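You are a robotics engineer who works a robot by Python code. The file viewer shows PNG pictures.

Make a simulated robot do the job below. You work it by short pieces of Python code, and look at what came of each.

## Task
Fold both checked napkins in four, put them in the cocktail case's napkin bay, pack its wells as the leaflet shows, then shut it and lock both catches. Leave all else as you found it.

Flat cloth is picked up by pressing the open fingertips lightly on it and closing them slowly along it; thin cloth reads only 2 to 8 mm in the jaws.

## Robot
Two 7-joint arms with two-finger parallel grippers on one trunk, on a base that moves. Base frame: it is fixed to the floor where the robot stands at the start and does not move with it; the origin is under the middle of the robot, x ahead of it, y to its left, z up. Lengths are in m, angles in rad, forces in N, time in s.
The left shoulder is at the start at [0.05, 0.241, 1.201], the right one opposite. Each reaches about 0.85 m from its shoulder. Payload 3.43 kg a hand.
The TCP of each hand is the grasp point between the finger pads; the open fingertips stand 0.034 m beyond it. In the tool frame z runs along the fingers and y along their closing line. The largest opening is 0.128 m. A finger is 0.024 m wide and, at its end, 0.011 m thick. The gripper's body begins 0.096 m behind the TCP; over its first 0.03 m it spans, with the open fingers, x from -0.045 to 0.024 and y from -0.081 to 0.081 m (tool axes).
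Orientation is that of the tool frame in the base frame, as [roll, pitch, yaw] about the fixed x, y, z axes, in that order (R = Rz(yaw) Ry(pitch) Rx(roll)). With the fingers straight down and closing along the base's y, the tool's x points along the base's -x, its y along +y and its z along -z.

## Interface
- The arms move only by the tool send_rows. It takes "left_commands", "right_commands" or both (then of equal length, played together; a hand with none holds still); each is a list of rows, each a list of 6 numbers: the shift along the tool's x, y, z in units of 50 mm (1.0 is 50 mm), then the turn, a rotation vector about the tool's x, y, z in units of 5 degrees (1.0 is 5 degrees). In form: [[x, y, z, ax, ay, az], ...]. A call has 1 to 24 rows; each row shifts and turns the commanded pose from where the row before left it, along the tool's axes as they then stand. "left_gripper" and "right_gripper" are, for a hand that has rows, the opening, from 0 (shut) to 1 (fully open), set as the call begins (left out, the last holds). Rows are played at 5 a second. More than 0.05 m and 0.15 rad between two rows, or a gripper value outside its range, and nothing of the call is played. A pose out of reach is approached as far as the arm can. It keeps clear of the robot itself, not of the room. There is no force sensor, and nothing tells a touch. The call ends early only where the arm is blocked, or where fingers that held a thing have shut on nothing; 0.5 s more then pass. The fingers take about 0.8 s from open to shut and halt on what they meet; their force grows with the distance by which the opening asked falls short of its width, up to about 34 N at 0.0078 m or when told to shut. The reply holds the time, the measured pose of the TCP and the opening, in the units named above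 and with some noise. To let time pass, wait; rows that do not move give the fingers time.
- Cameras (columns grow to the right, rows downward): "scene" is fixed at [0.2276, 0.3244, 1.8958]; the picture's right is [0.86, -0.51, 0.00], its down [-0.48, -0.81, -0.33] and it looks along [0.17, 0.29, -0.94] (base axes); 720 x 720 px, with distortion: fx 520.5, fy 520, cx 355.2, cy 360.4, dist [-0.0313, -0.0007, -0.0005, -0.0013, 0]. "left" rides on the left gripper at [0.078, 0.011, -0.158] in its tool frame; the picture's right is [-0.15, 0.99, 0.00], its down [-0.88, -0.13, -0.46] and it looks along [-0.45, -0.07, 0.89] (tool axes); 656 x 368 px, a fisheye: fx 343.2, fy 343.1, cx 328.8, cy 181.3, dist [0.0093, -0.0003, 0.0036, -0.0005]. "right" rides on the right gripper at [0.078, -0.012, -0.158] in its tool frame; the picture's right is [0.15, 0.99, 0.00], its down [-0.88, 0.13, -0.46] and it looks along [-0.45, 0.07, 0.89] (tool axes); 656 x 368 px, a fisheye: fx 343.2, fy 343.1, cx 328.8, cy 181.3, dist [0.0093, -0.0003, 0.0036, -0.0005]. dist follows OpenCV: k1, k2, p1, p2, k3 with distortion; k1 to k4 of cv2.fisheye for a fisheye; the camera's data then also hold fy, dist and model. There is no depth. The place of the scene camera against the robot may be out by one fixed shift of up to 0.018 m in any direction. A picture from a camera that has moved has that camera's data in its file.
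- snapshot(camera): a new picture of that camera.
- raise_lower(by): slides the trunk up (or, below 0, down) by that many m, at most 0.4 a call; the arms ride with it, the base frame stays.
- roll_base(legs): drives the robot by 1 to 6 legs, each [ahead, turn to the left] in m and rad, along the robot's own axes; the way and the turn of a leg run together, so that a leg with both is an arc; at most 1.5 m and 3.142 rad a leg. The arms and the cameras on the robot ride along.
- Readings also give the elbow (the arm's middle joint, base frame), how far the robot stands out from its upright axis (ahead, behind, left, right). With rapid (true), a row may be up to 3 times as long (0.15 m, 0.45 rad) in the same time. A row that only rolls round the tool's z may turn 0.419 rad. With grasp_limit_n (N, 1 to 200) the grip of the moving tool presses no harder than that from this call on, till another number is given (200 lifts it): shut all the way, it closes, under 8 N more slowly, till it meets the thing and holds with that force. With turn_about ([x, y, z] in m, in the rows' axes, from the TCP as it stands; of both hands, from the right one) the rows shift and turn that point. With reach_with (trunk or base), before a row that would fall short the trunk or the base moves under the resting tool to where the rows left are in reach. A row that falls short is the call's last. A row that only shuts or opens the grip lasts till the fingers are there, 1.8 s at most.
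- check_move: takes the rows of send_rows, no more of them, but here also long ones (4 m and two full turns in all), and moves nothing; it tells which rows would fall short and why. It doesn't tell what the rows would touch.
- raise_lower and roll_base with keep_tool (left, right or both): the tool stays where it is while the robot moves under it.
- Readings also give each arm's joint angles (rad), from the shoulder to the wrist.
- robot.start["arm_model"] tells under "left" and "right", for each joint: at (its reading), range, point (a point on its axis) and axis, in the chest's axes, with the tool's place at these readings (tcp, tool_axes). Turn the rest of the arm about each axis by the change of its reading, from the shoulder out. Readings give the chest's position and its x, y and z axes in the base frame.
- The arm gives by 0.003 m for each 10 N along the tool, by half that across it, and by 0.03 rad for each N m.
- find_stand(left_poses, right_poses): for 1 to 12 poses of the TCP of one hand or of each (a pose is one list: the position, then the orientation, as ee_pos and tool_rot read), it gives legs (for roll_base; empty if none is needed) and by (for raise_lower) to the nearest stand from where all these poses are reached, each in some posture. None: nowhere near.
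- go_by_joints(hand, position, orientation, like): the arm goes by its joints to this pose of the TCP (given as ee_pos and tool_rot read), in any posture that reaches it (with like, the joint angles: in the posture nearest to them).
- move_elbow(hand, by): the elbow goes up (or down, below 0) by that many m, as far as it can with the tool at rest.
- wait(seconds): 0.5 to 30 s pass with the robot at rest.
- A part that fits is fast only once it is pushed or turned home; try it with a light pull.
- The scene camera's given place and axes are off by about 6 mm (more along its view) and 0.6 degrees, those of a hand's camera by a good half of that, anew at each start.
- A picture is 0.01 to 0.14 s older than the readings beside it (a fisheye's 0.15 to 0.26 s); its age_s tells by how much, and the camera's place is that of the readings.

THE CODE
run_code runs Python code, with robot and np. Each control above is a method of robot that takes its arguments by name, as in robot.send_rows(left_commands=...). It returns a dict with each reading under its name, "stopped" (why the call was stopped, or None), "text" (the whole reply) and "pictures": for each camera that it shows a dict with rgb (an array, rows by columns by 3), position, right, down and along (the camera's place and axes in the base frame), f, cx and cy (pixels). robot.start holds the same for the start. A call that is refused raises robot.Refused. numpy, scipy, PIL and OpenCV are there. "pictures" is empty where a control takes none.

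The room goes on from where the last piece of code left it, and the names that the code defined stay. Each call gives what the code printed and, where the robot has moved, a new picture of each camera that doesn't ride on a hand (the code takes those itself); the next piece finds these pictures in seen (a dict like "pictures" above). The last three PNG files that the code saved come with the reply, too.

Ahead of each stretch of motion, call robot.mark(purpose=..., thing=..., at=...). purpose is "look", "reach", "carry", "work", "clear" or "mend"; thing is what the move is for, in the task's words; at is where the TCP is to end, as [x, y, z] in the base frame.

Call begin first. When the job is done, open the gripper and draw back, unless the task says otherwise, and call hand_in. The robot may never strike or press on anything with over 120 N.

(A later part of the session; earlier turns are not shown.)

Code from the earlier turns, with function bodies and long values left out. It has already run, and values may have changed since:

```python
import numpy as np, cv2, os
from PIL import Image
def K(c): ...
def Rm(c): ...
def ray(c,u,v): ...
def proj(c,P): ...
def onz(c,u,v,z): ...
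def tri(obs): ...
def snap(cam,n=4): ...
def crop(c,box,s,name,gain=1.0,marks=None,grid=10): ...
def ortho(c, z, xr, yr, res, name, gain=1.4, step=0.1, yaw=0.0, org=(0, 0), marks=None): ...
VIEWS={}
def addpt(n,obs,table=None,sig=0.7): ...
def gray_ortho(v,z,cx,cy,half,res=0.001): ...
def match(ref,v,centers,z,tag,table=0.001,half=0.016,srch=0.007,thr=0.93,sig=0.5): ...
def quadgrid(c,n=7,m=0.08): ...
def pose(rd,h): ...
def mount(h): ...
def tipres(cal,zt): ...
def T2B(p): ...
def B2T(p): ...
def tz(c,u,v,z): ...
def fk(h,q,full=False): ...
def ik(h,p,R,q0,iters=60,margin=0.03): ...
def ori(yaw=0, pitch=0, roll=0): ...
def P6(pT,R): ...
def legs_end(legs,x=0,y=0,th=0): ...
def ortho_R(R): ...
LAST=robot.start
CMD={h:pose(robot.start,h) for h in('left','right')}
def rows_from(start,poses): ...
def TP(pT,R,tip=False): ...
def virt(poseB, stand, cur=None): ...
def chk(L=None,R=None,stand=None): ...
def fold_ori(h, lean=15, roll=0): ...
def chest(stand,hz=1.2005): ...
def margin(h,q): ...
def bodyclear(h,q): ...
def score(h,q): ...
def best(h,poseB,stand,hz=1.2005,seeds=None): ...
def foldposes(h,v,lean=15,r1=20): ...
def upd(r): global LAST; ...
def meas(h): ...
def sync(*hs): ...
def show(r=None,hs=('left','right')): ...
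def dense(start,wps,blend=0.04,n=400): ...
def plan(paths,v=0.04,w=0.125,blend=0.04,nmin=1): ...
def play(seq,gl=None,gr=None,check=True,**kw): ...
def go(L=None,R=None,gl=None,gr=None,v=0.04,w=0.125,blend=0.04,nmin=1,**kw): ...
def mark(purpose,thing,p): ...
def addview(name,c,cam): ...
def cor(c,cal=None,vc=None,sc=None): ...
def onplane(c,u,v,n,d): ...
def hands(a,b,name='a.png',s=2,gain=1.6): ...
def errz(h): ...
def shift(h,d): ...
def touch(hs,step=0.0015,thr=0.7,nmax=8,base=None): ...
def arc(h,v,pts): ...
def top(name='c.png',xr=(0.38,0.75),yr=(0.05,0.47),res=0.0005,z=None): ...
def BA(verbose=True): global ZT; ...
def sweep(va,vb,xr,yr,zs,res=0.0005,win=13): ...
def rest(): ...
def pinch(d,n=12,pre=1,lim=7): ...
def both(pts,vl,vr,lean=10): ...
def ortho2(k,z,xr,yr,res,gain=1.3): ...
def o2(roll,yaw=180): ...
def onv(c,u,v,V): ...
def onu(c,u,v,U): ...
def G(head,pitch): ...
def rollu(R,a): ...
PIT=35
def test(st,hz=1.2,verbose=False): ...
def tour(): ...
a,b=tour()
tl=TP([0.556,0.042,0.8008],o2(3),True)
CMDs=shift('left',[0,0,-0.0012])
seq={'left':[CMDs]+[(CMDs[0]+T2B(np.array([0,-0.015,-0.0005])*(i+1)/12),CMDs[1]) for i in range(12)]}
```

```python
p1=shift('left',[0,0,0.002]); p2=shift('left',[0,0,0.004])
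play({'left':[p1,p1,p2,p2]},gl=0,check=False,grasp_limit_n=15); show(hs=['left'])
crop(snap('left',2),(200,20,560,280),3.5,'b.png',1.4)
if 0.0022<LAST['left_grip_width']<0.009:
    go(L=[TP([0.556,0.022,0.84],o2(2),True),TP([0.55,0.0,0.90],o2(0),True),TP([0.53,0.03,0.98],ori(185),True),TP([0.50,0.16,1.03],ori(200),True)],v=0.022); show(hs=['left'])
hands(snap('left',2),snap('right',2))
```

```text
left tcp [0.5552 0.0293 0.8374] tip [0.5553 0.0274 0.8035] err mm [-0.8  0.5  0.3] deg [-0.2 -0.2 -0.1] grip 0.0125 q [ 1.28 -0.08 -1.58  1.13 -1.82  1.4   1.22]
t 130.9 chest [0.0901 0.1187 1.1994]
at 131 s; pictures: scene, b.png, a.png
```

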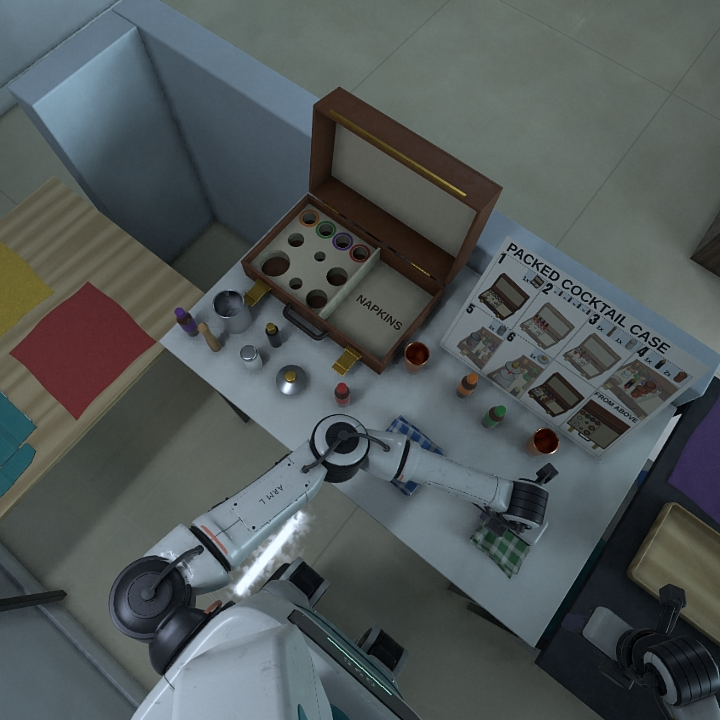

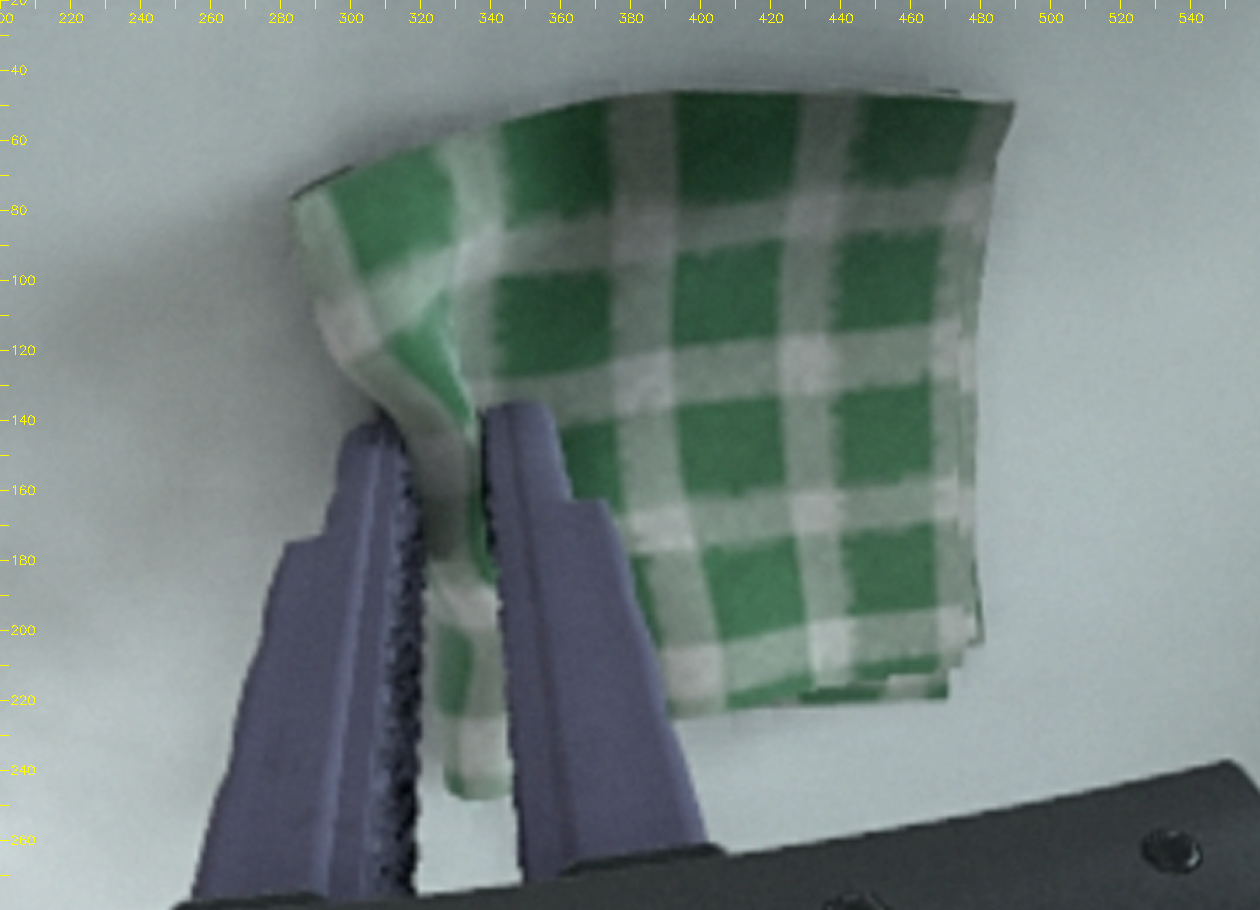

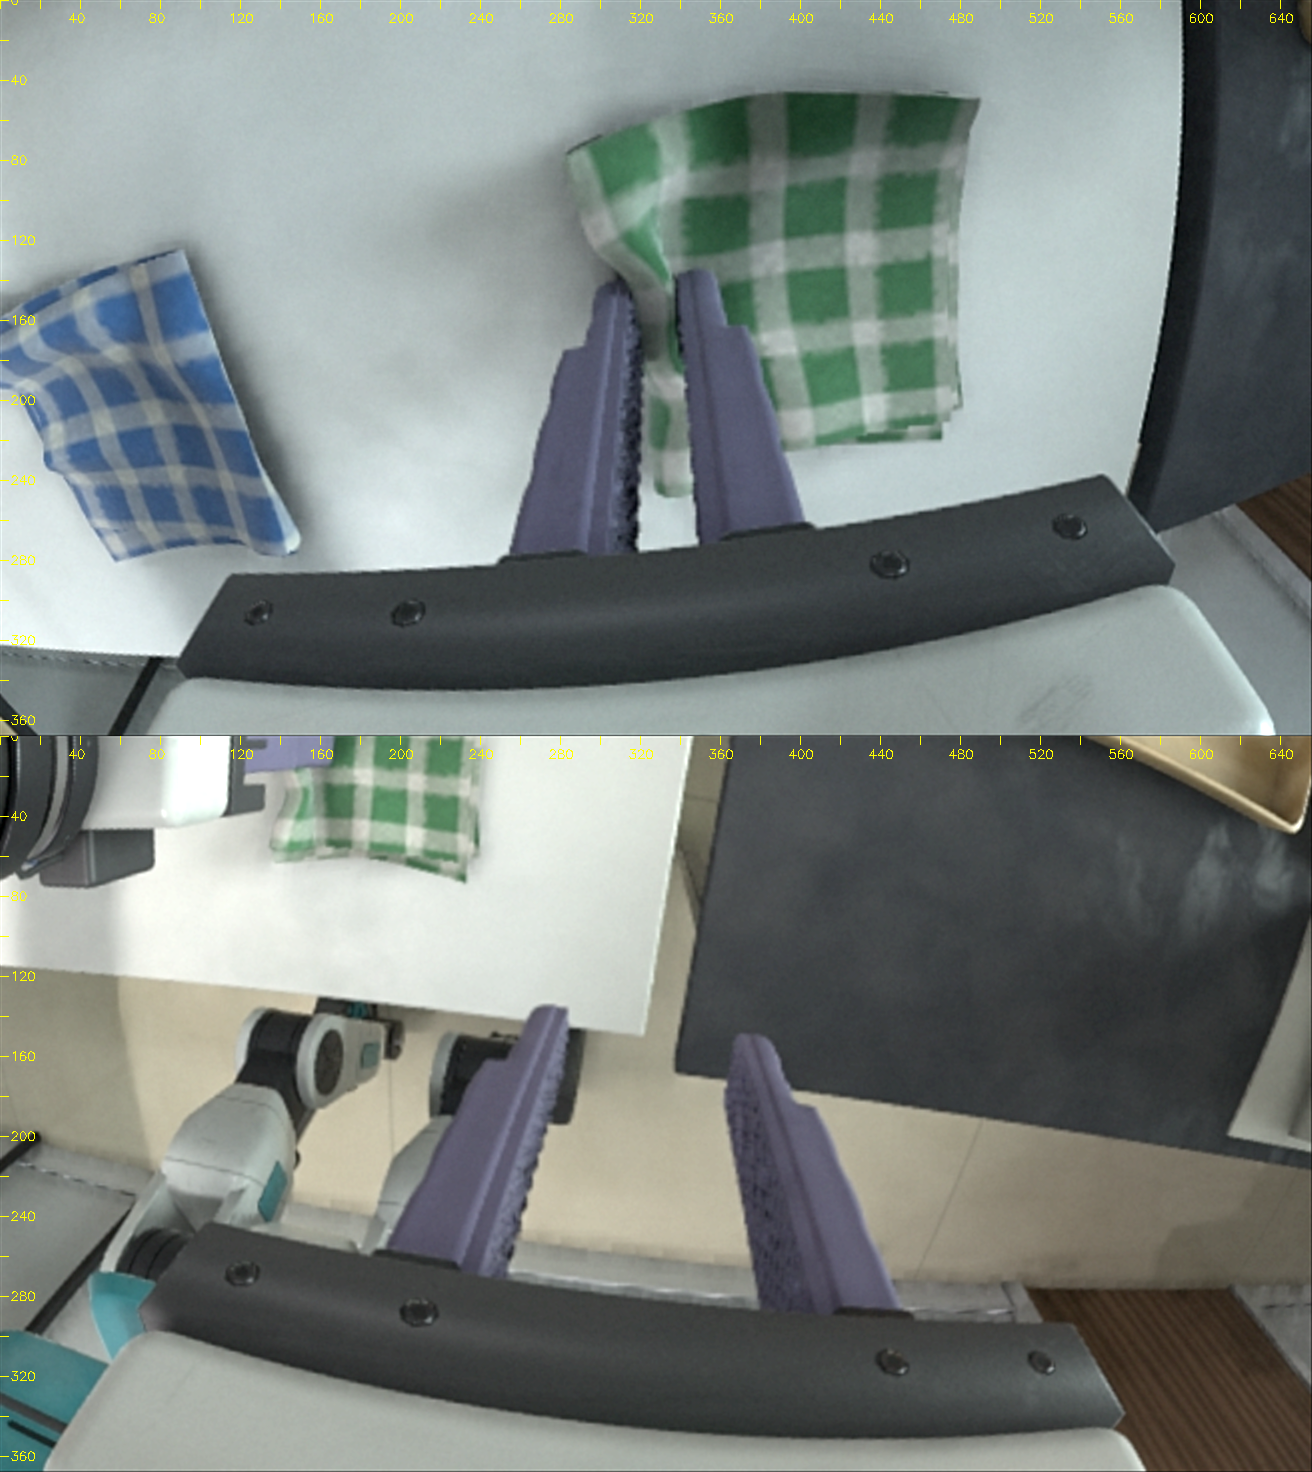

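```python
go(L=[TP([0.556,0.022,0.84],o2(2),True),TP([0.553,0.0,0.895],o2(0),True),TP([0.55,0.0,0.935],o2(0),True)],v=0.014); show(hs=['left'])
hands(snap('left',2),snap('right',2)); crop(snap('scene',4),(450,470,590,600),8,'c.png',1.5);
```

```text
left tcp [0.5493 0.0005 0.9696] tip [0.5493 0.0005 0.9356] err mm [-0.7  0.5  0.6] deg [ 0.1 -0.  -0. ] grip 0.0125 q [ 1.51 -0.2  -1.46  1.07 -1.68  1.65  1.26]
t 133.6 chest [0.09   0.1187 1.1994]
at 135 s; pictures: scene, a.png, c.png
```

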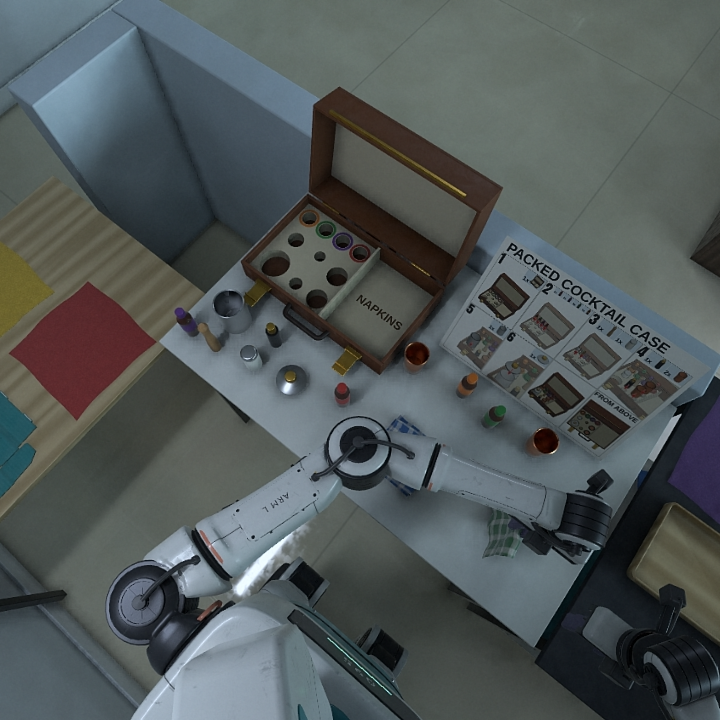

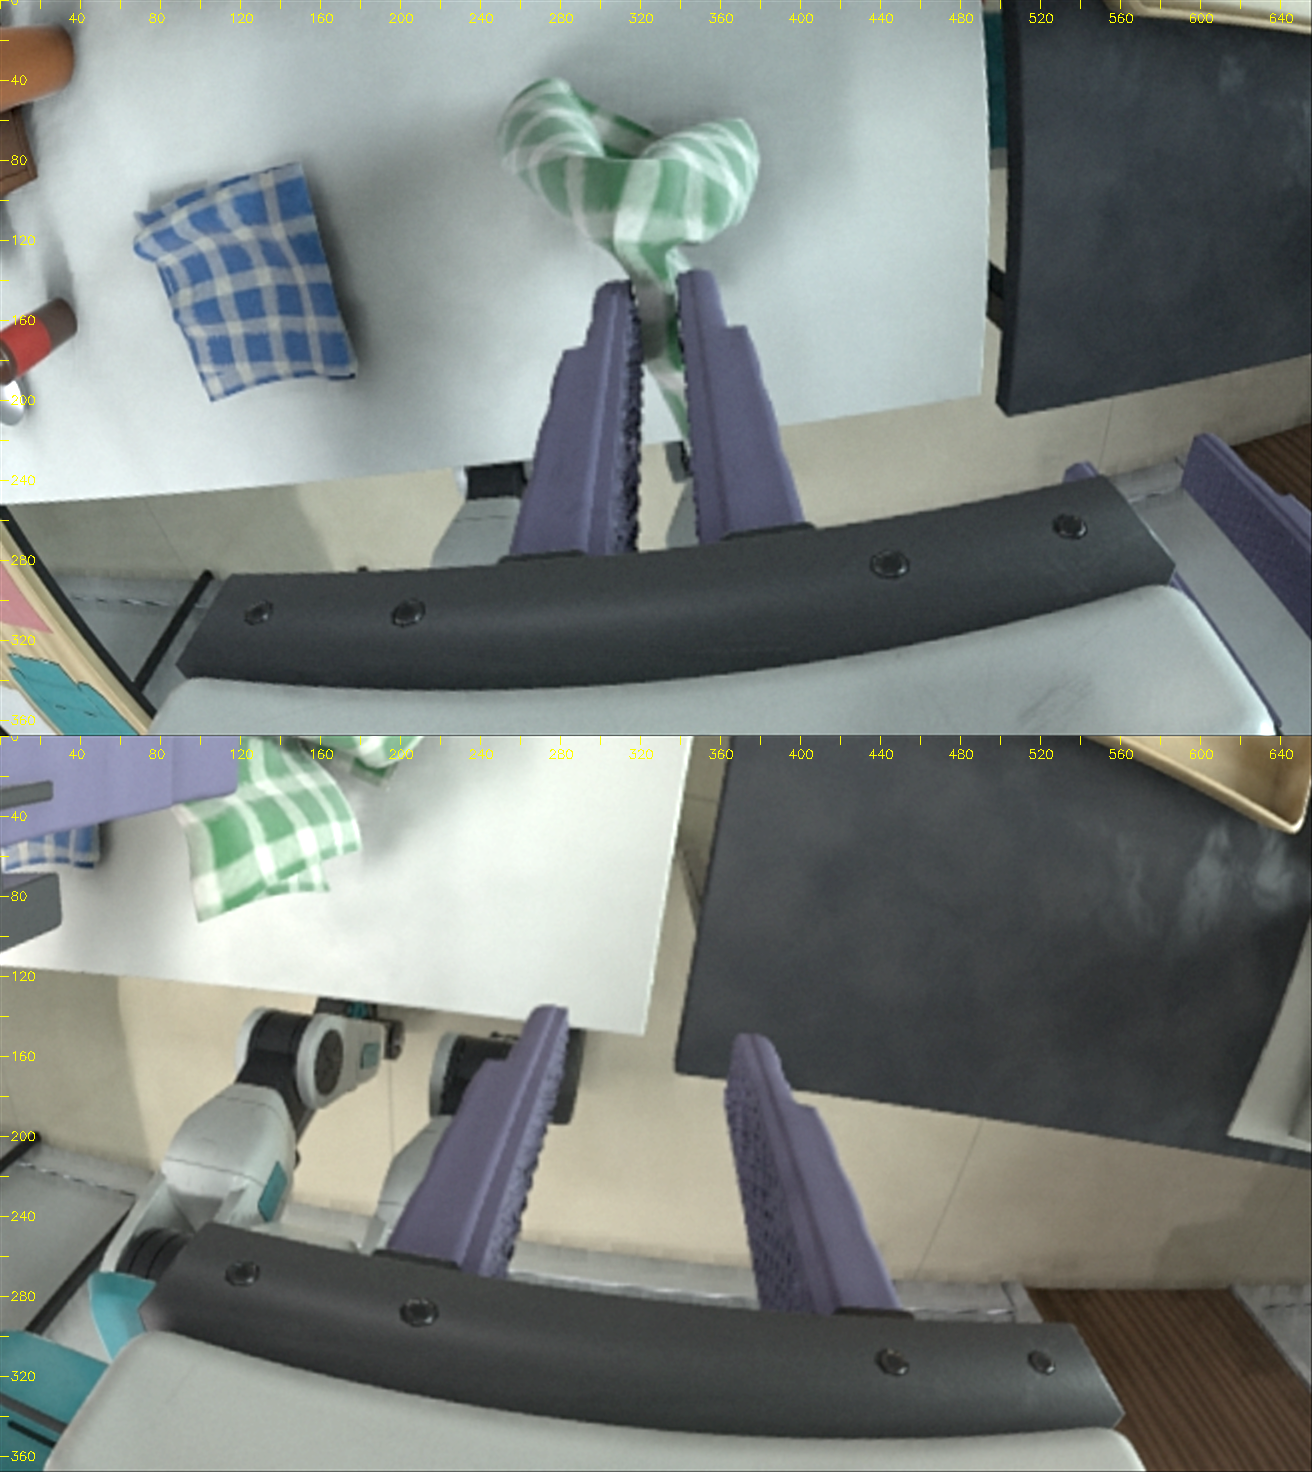

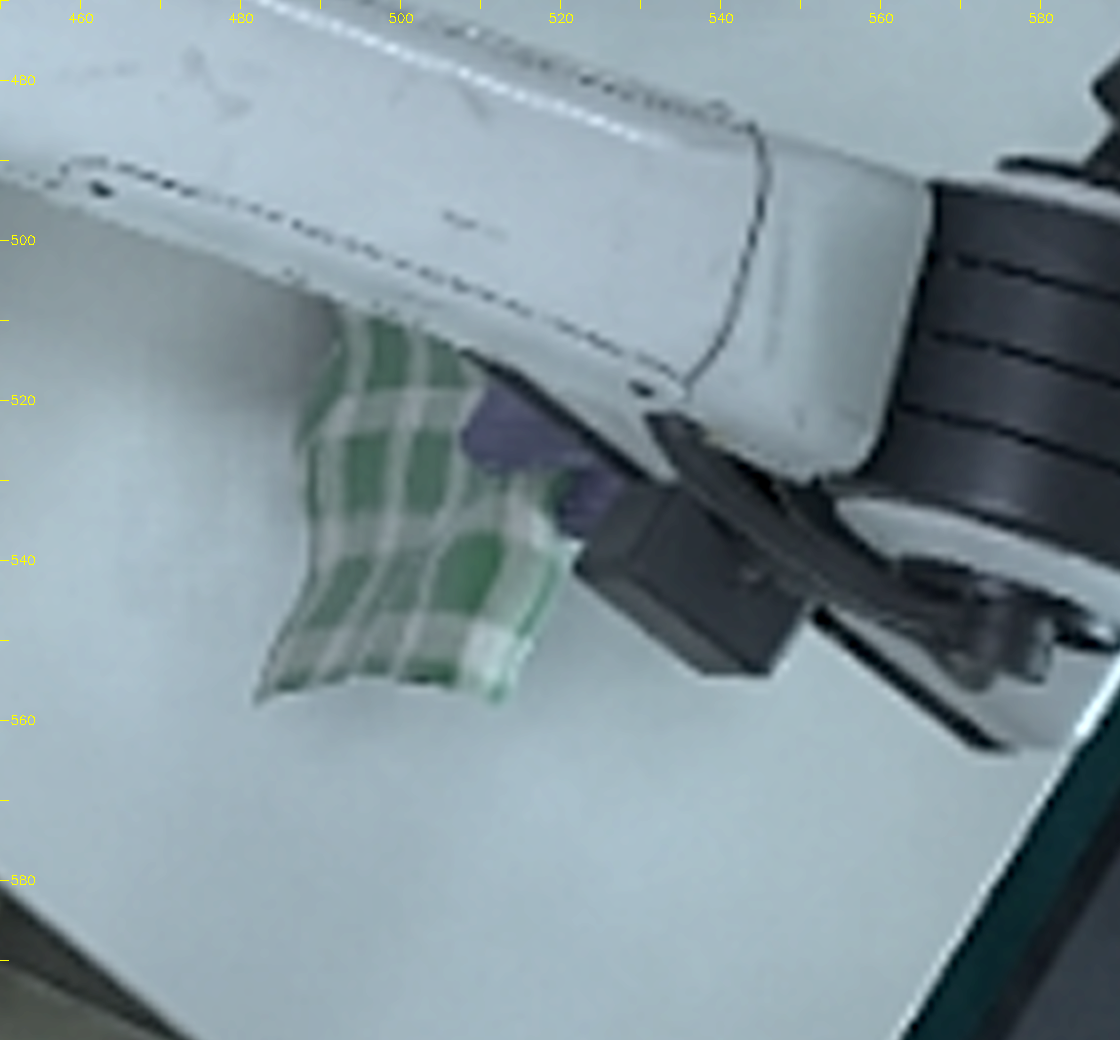

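```python
addview('Lg',snap('left',4),'left'); addview('Rg',snap('right',4),'right')
crop(VIEWS['Lg'],(230,20,410,230),6,'a.png',1.0); crop(VIEWS['Rg'],(60,0,240,110),7,'b.png',0.9)
for nm_,P_ in {'tip':[0.55,0,0.9356],'near top':[0.49,0,0.945],'near bot':[0.49,0,0.825],'far top':[0.615,0,0.945],'far bot':[0.615,0,0.825],'mid table':[0.56,0,0.80]}.items(): print(nm_,proj(cor('Lg'),T2B(P_)),proj(cor('Rg'),T2B(P_)),proj(cor('S0'),T2B(P_)))
```

```text
tip [[330.1137 155.7356]] [[98.9875 12.2351]] [[518.1505 525.6522]]
near top [[343.2833 243.0392]] [[92.3811 96.6387]] [[500.7742 553.8216]]
near bot [[338.813  167.7362]] [[162.3944  67.8482]] [[484.0681 552.8382]]
far top [[311.9036  50.8237]] [[ 99.5341 -79.6736]] [[539.5616 495.7688]]
far bot [[318.542   38.0909]] [[172.2599 -54.5238]] [[519.1983 501.1501]]
mid table [[328.1473  92.351 ]] [[176.556   -0.0285]] [[500.6203 523.9944]]
at 135 s; pictures: a.png, b.png
```

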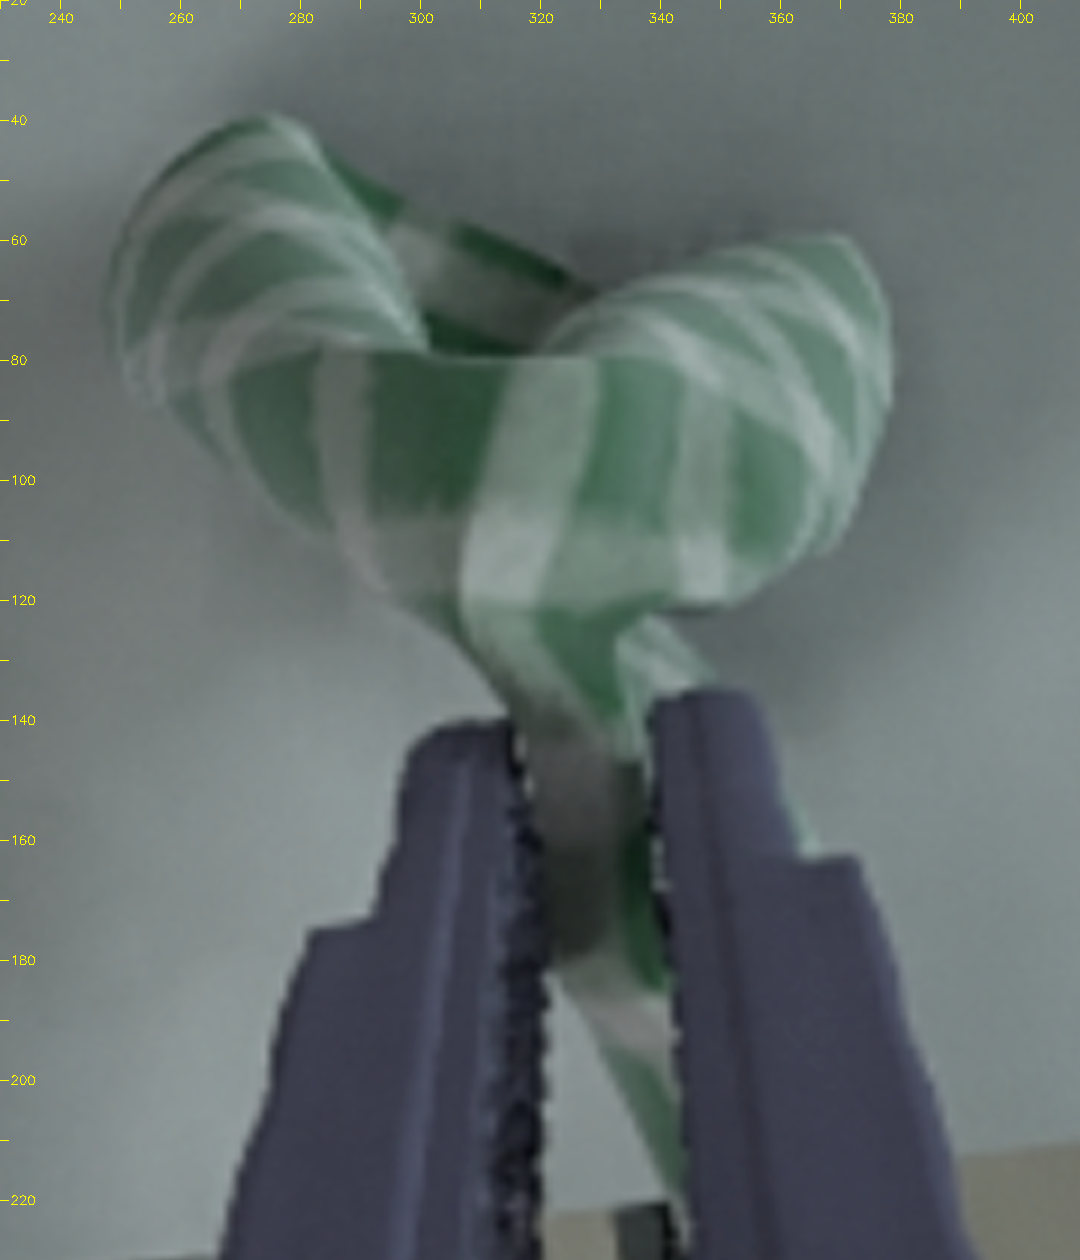

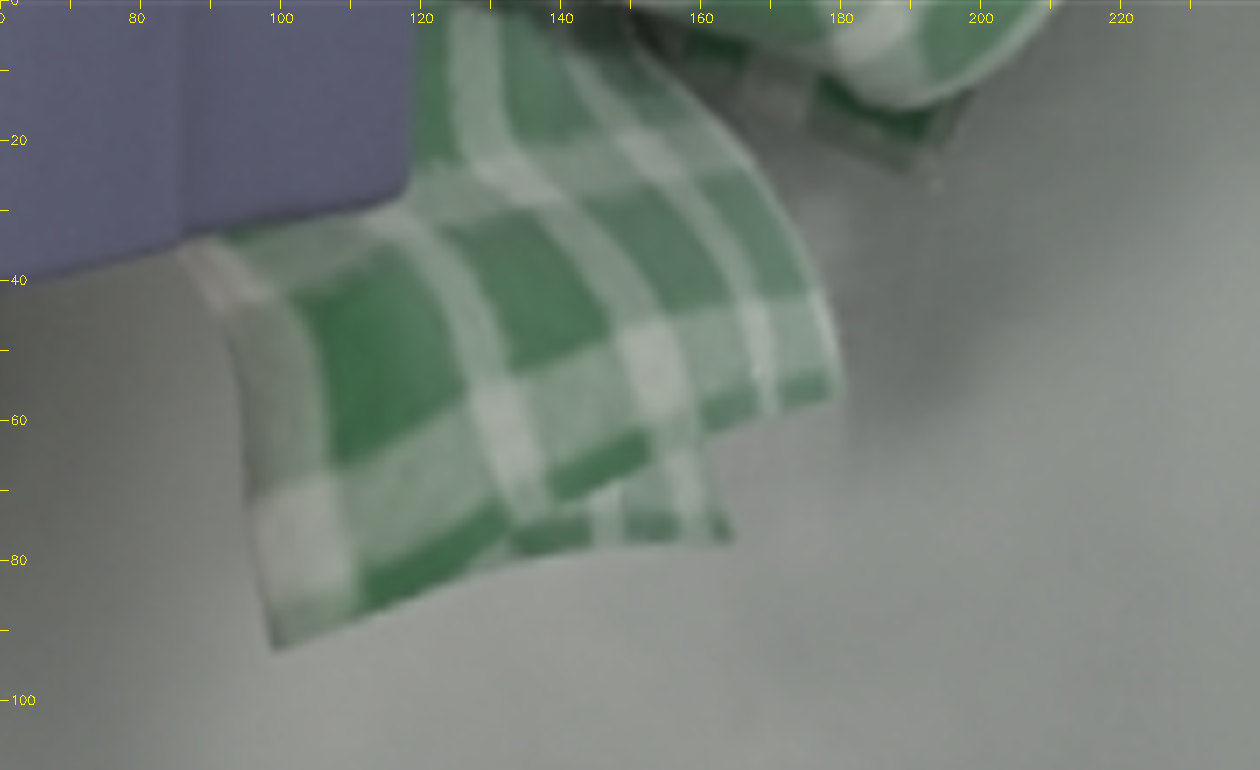

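```python
mark('mend','green checked napkin',TP([0.48,0.0,0.81],o2(0),True))
W=[TP([0.565,0.0,0.965],o2(0),True),TP([0.60,0.005,0.965],o2(3),True)]
print(chk(W+[TP([0.595,0.005,0.94],o2(3),True),TP([0.545,0.0,0.90],o2(0),True),TP([0.48,0.0,0.81],o2(0),True)])['text'])
go(L=W,v=0.014); show(hs=['left'])
crop(snap('left',2),(200,0,460,250),4,'b.png',1.0)
go(L=[TP([0.594,0.005,0.945],o2(3),True),TP([0.535,0.0,0.905],o2(0),True),TP([0.52,0.0,0.885],o2(0),True)],v=0.012); show(hs=['left'])
hands(snap('left',2),snap('right',2),gain=1.1); crop(snap('scene',4),(430,450,590,600),7,'c.png',1.5);
```

```text
every row is in reach
left tcp [0.5988 0.0075 0.9993] tip [0.599  0.0059 0.9653] err mm [-1.2  0.7  0.3] deg [ 0.2 -0.4 -0. ] grip 0.0125 q [ 1.57 -0.22 -1.42  0.86 -1.66  1.64  1.08]
t 136.9 chest [0.09   0.1186 1.1994]
left tcp [0.5191 0.0007 0.9187] tip [0.5191 0.0006 0.8847] err mm [-0.9  0.7 -0.3] deg [-0.  0. -0.] grip 0.0125 q [ 1.42 -0.16 -1.53  1.21 -1.73  1.58  1.37]
t 140.5 chest [0.0901 0.1187 1.1994]
at 140 s; pictures: scene, b.png, a.png, c.png
```

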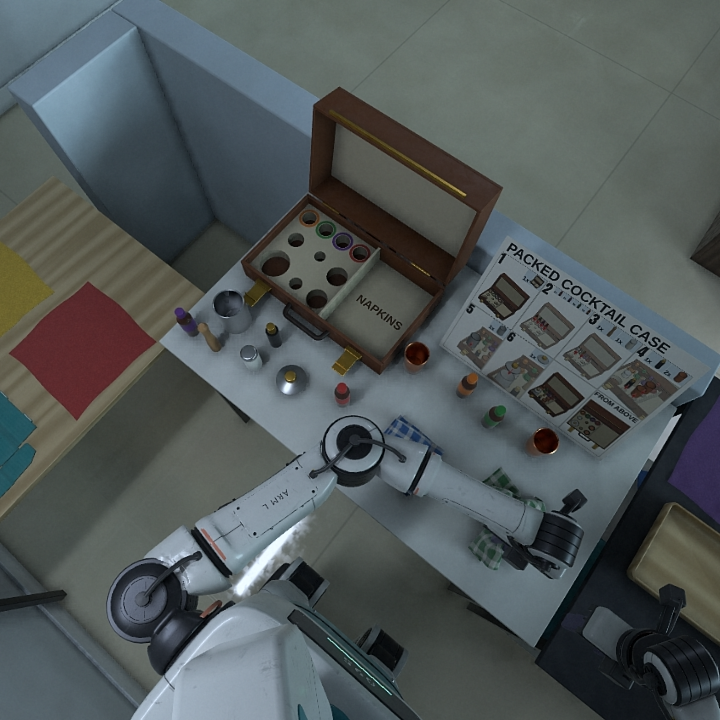

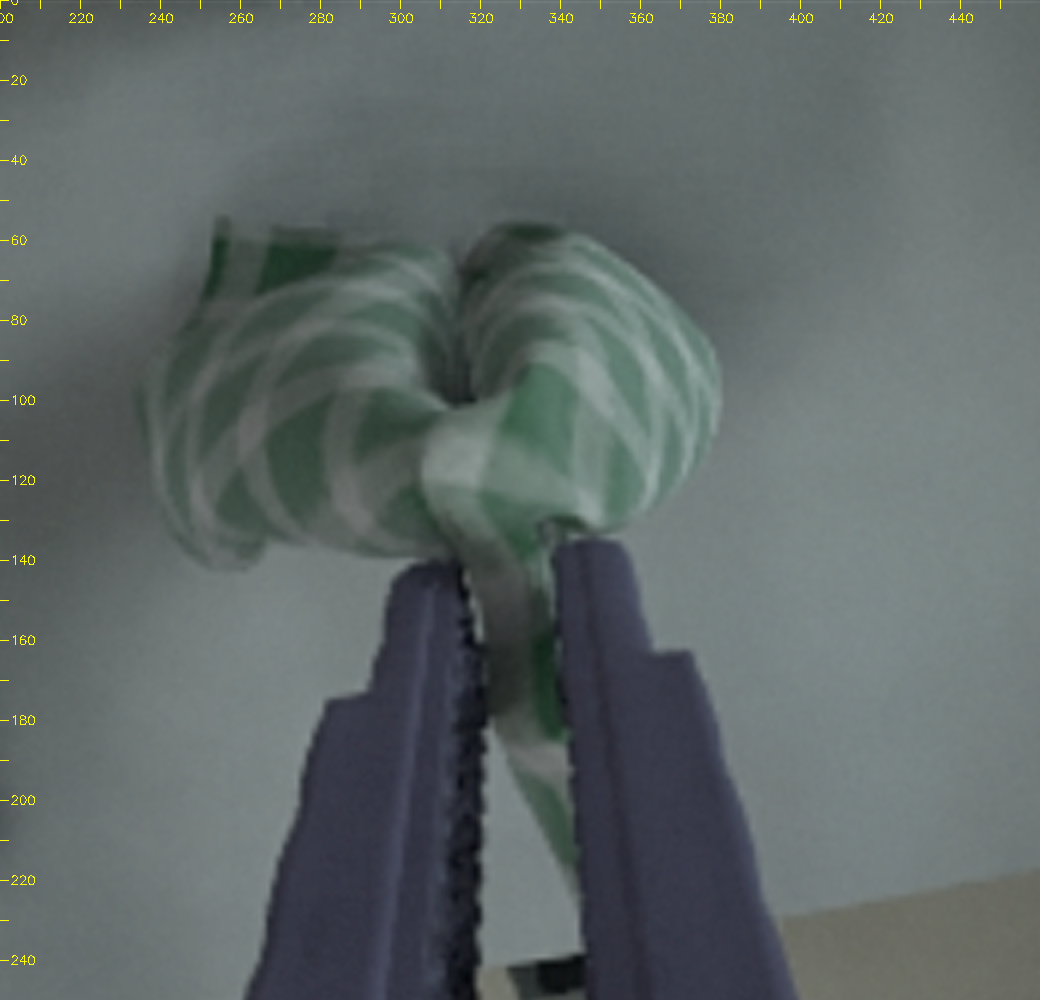

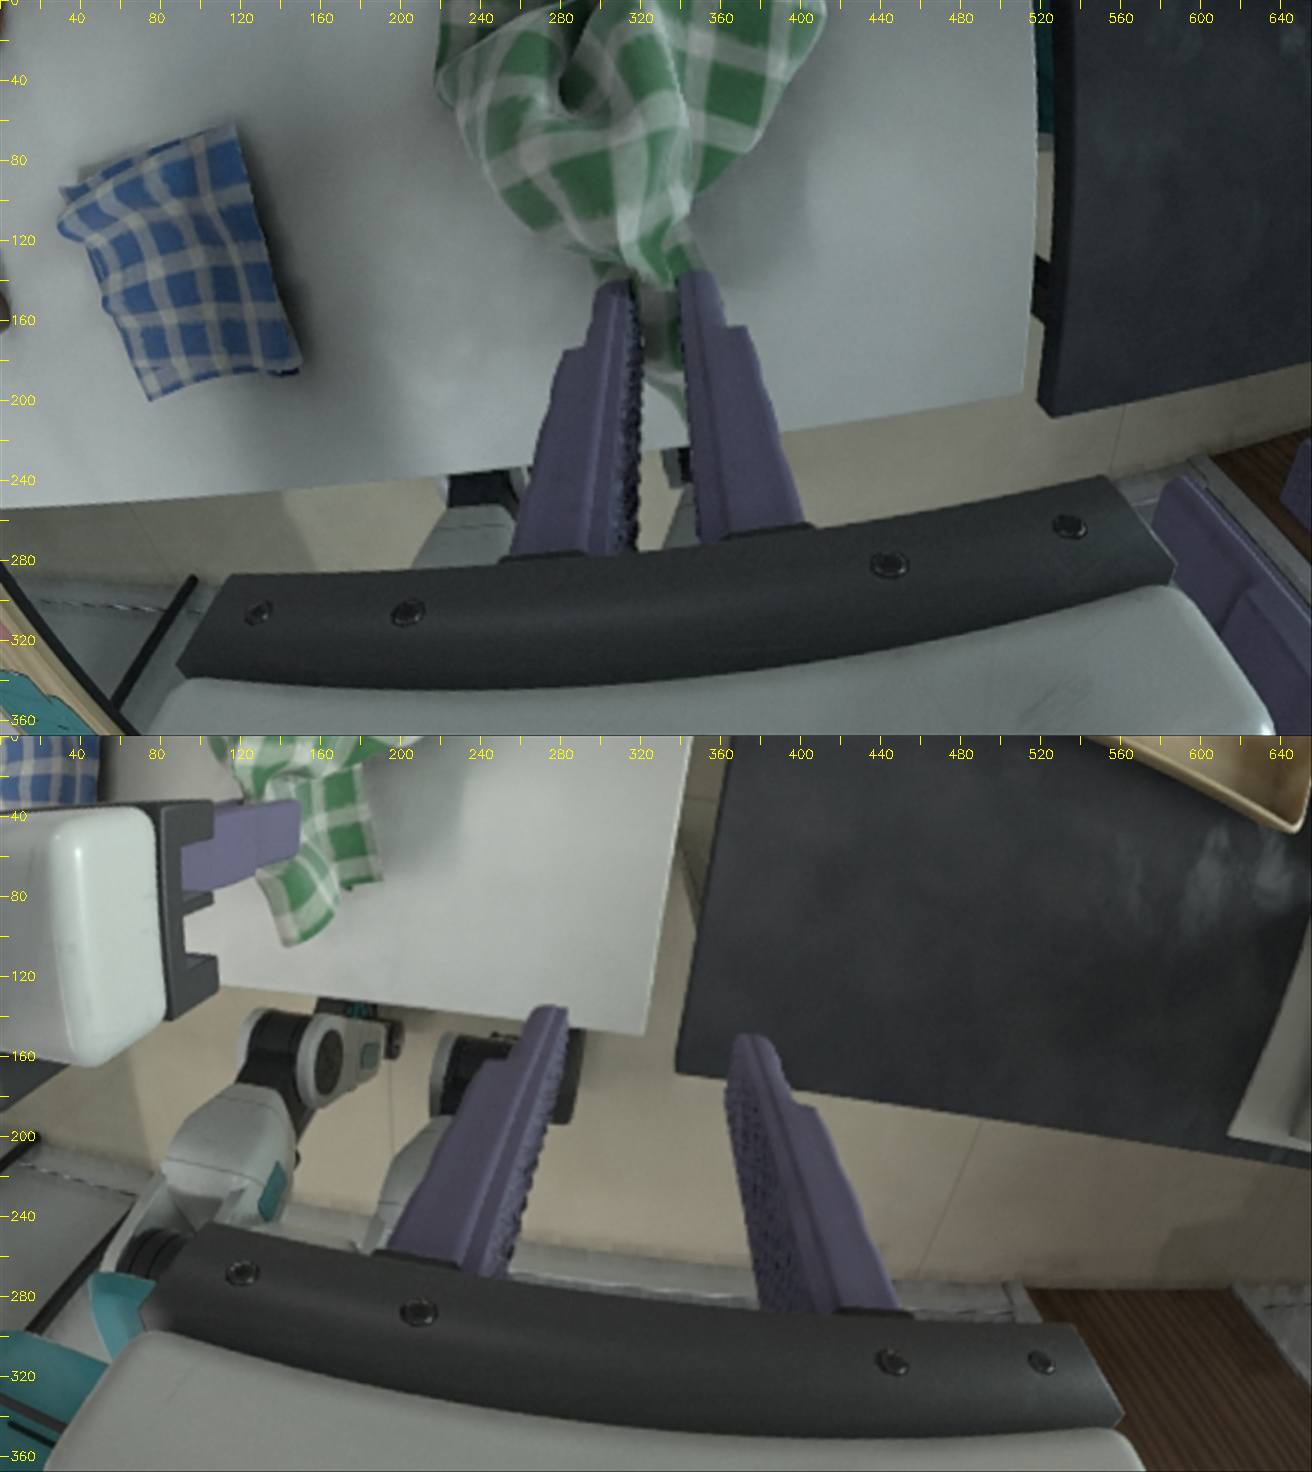

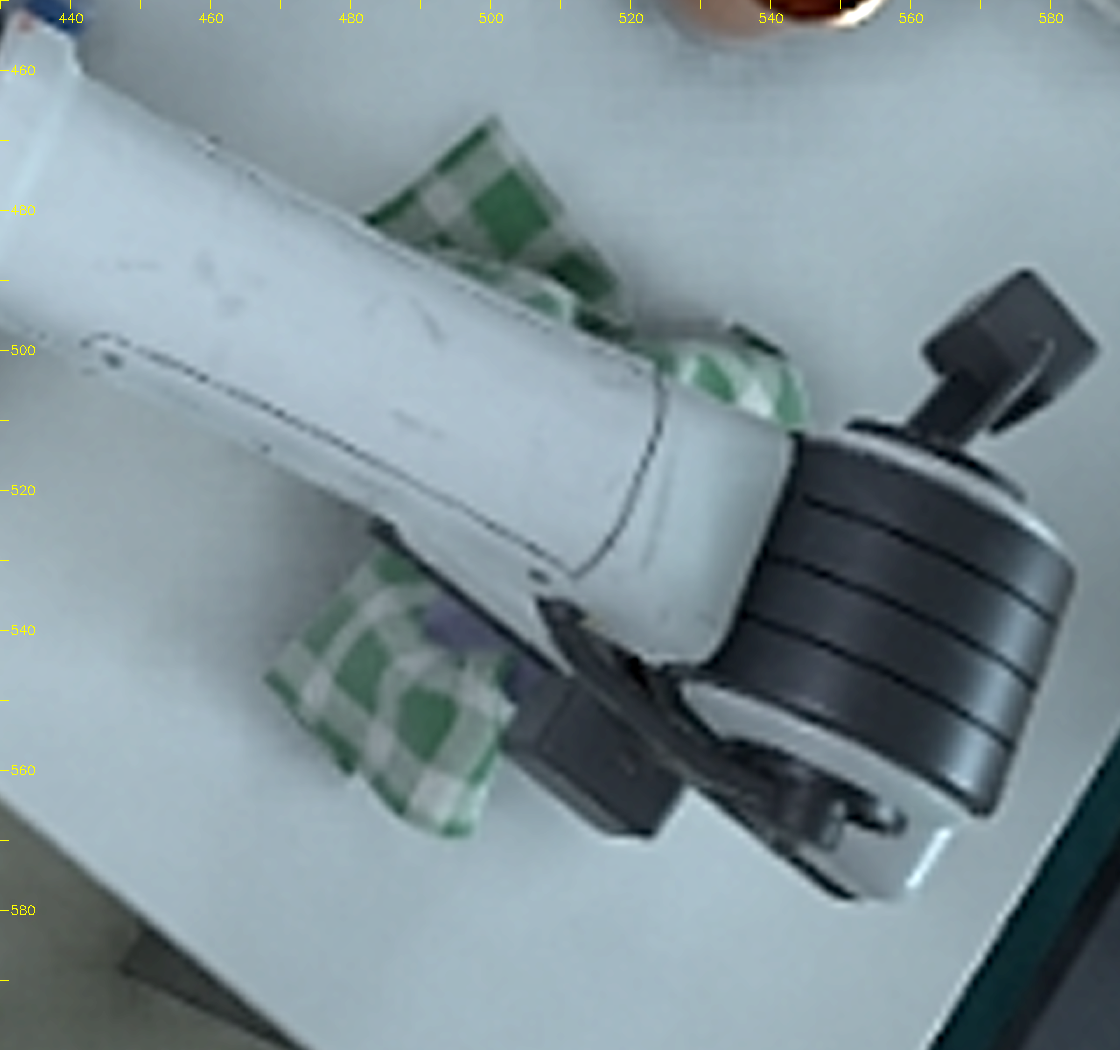

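```python
W=[TP([0.495,-0.018,0.85],o2(0),True),TP([0.478,-0.04,0.817],o2(0),True)]
go(L=W,R=[TP([0.47,-0.26,0.96],o2(0),True)],v=0.012); show()
mark('clear','green checked napkin',TP([0.56,0.10,0.97],o2(0),True))
play({'left':[CMD['left']]*2},gl=0.04,check=False)
go(L=[TP([0.478,-0.04,0.87],o2(0),True),TP([0.54,0.06,0.95],o2(0),True),TP([0.585,0.14,0.96],o2(0),True)],v=0.03); show(hs=['left'])
rest(); addview('L9',snap('left',4),'left'); addview('S9',snap('scene',8),'scene')
crop(VIEWS['L9'],(300,0,600,240),4.5,'a.png',1.2); Image.fromarray(ortho2('S9',0.805,(0.38,0.72),(-0.18,0.18),0.0003)).save('b.png');  Image.fromarray(ortho2('L9',0.805,(0.38,0.72),(-0.18,0.18),0.0003)).save('c.png')
```

```text
left tcp [ 0.4775 -0.0397  0.8504] tip [ 0.4775 -0.0397  0.8164] err mm [-0.5  0.3 -0.6] deg [-0.  -0.   0.1] grip 0.0125 q [ 1.3  -0.28 -1.64  1.14 -1.81  1.47  1.45]
right tcp [ 0.4704 -0.2609  0.992 ] tip [ 0.4703 -0.2608  0.958 ] err mm [ 0.4 -0.9 -2. ] deg [ 0.1  0.1 -0. ] grip 0.0504 q [ 1.25  1.36 -1.12  2.01 -1.57  1.73  0.64]
t 142.7 chest [0.09   0.1186 1.1994]
left tcp [0.5838 0.1409 0.9936] tip [0.5837 0.1409 0.9596] err mm [-1.2  0.9 -0.4] deg [-0.1  0.1 -0. ] grip 0.0396 q [ 1.54  0.22 -1.43  1.38 -1.62  1.7   1.16]
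t 146.6 chest [0.0901 0.1188 1.1994]
at 147 s; pictures: scene, a.png, b.png, c.png
```

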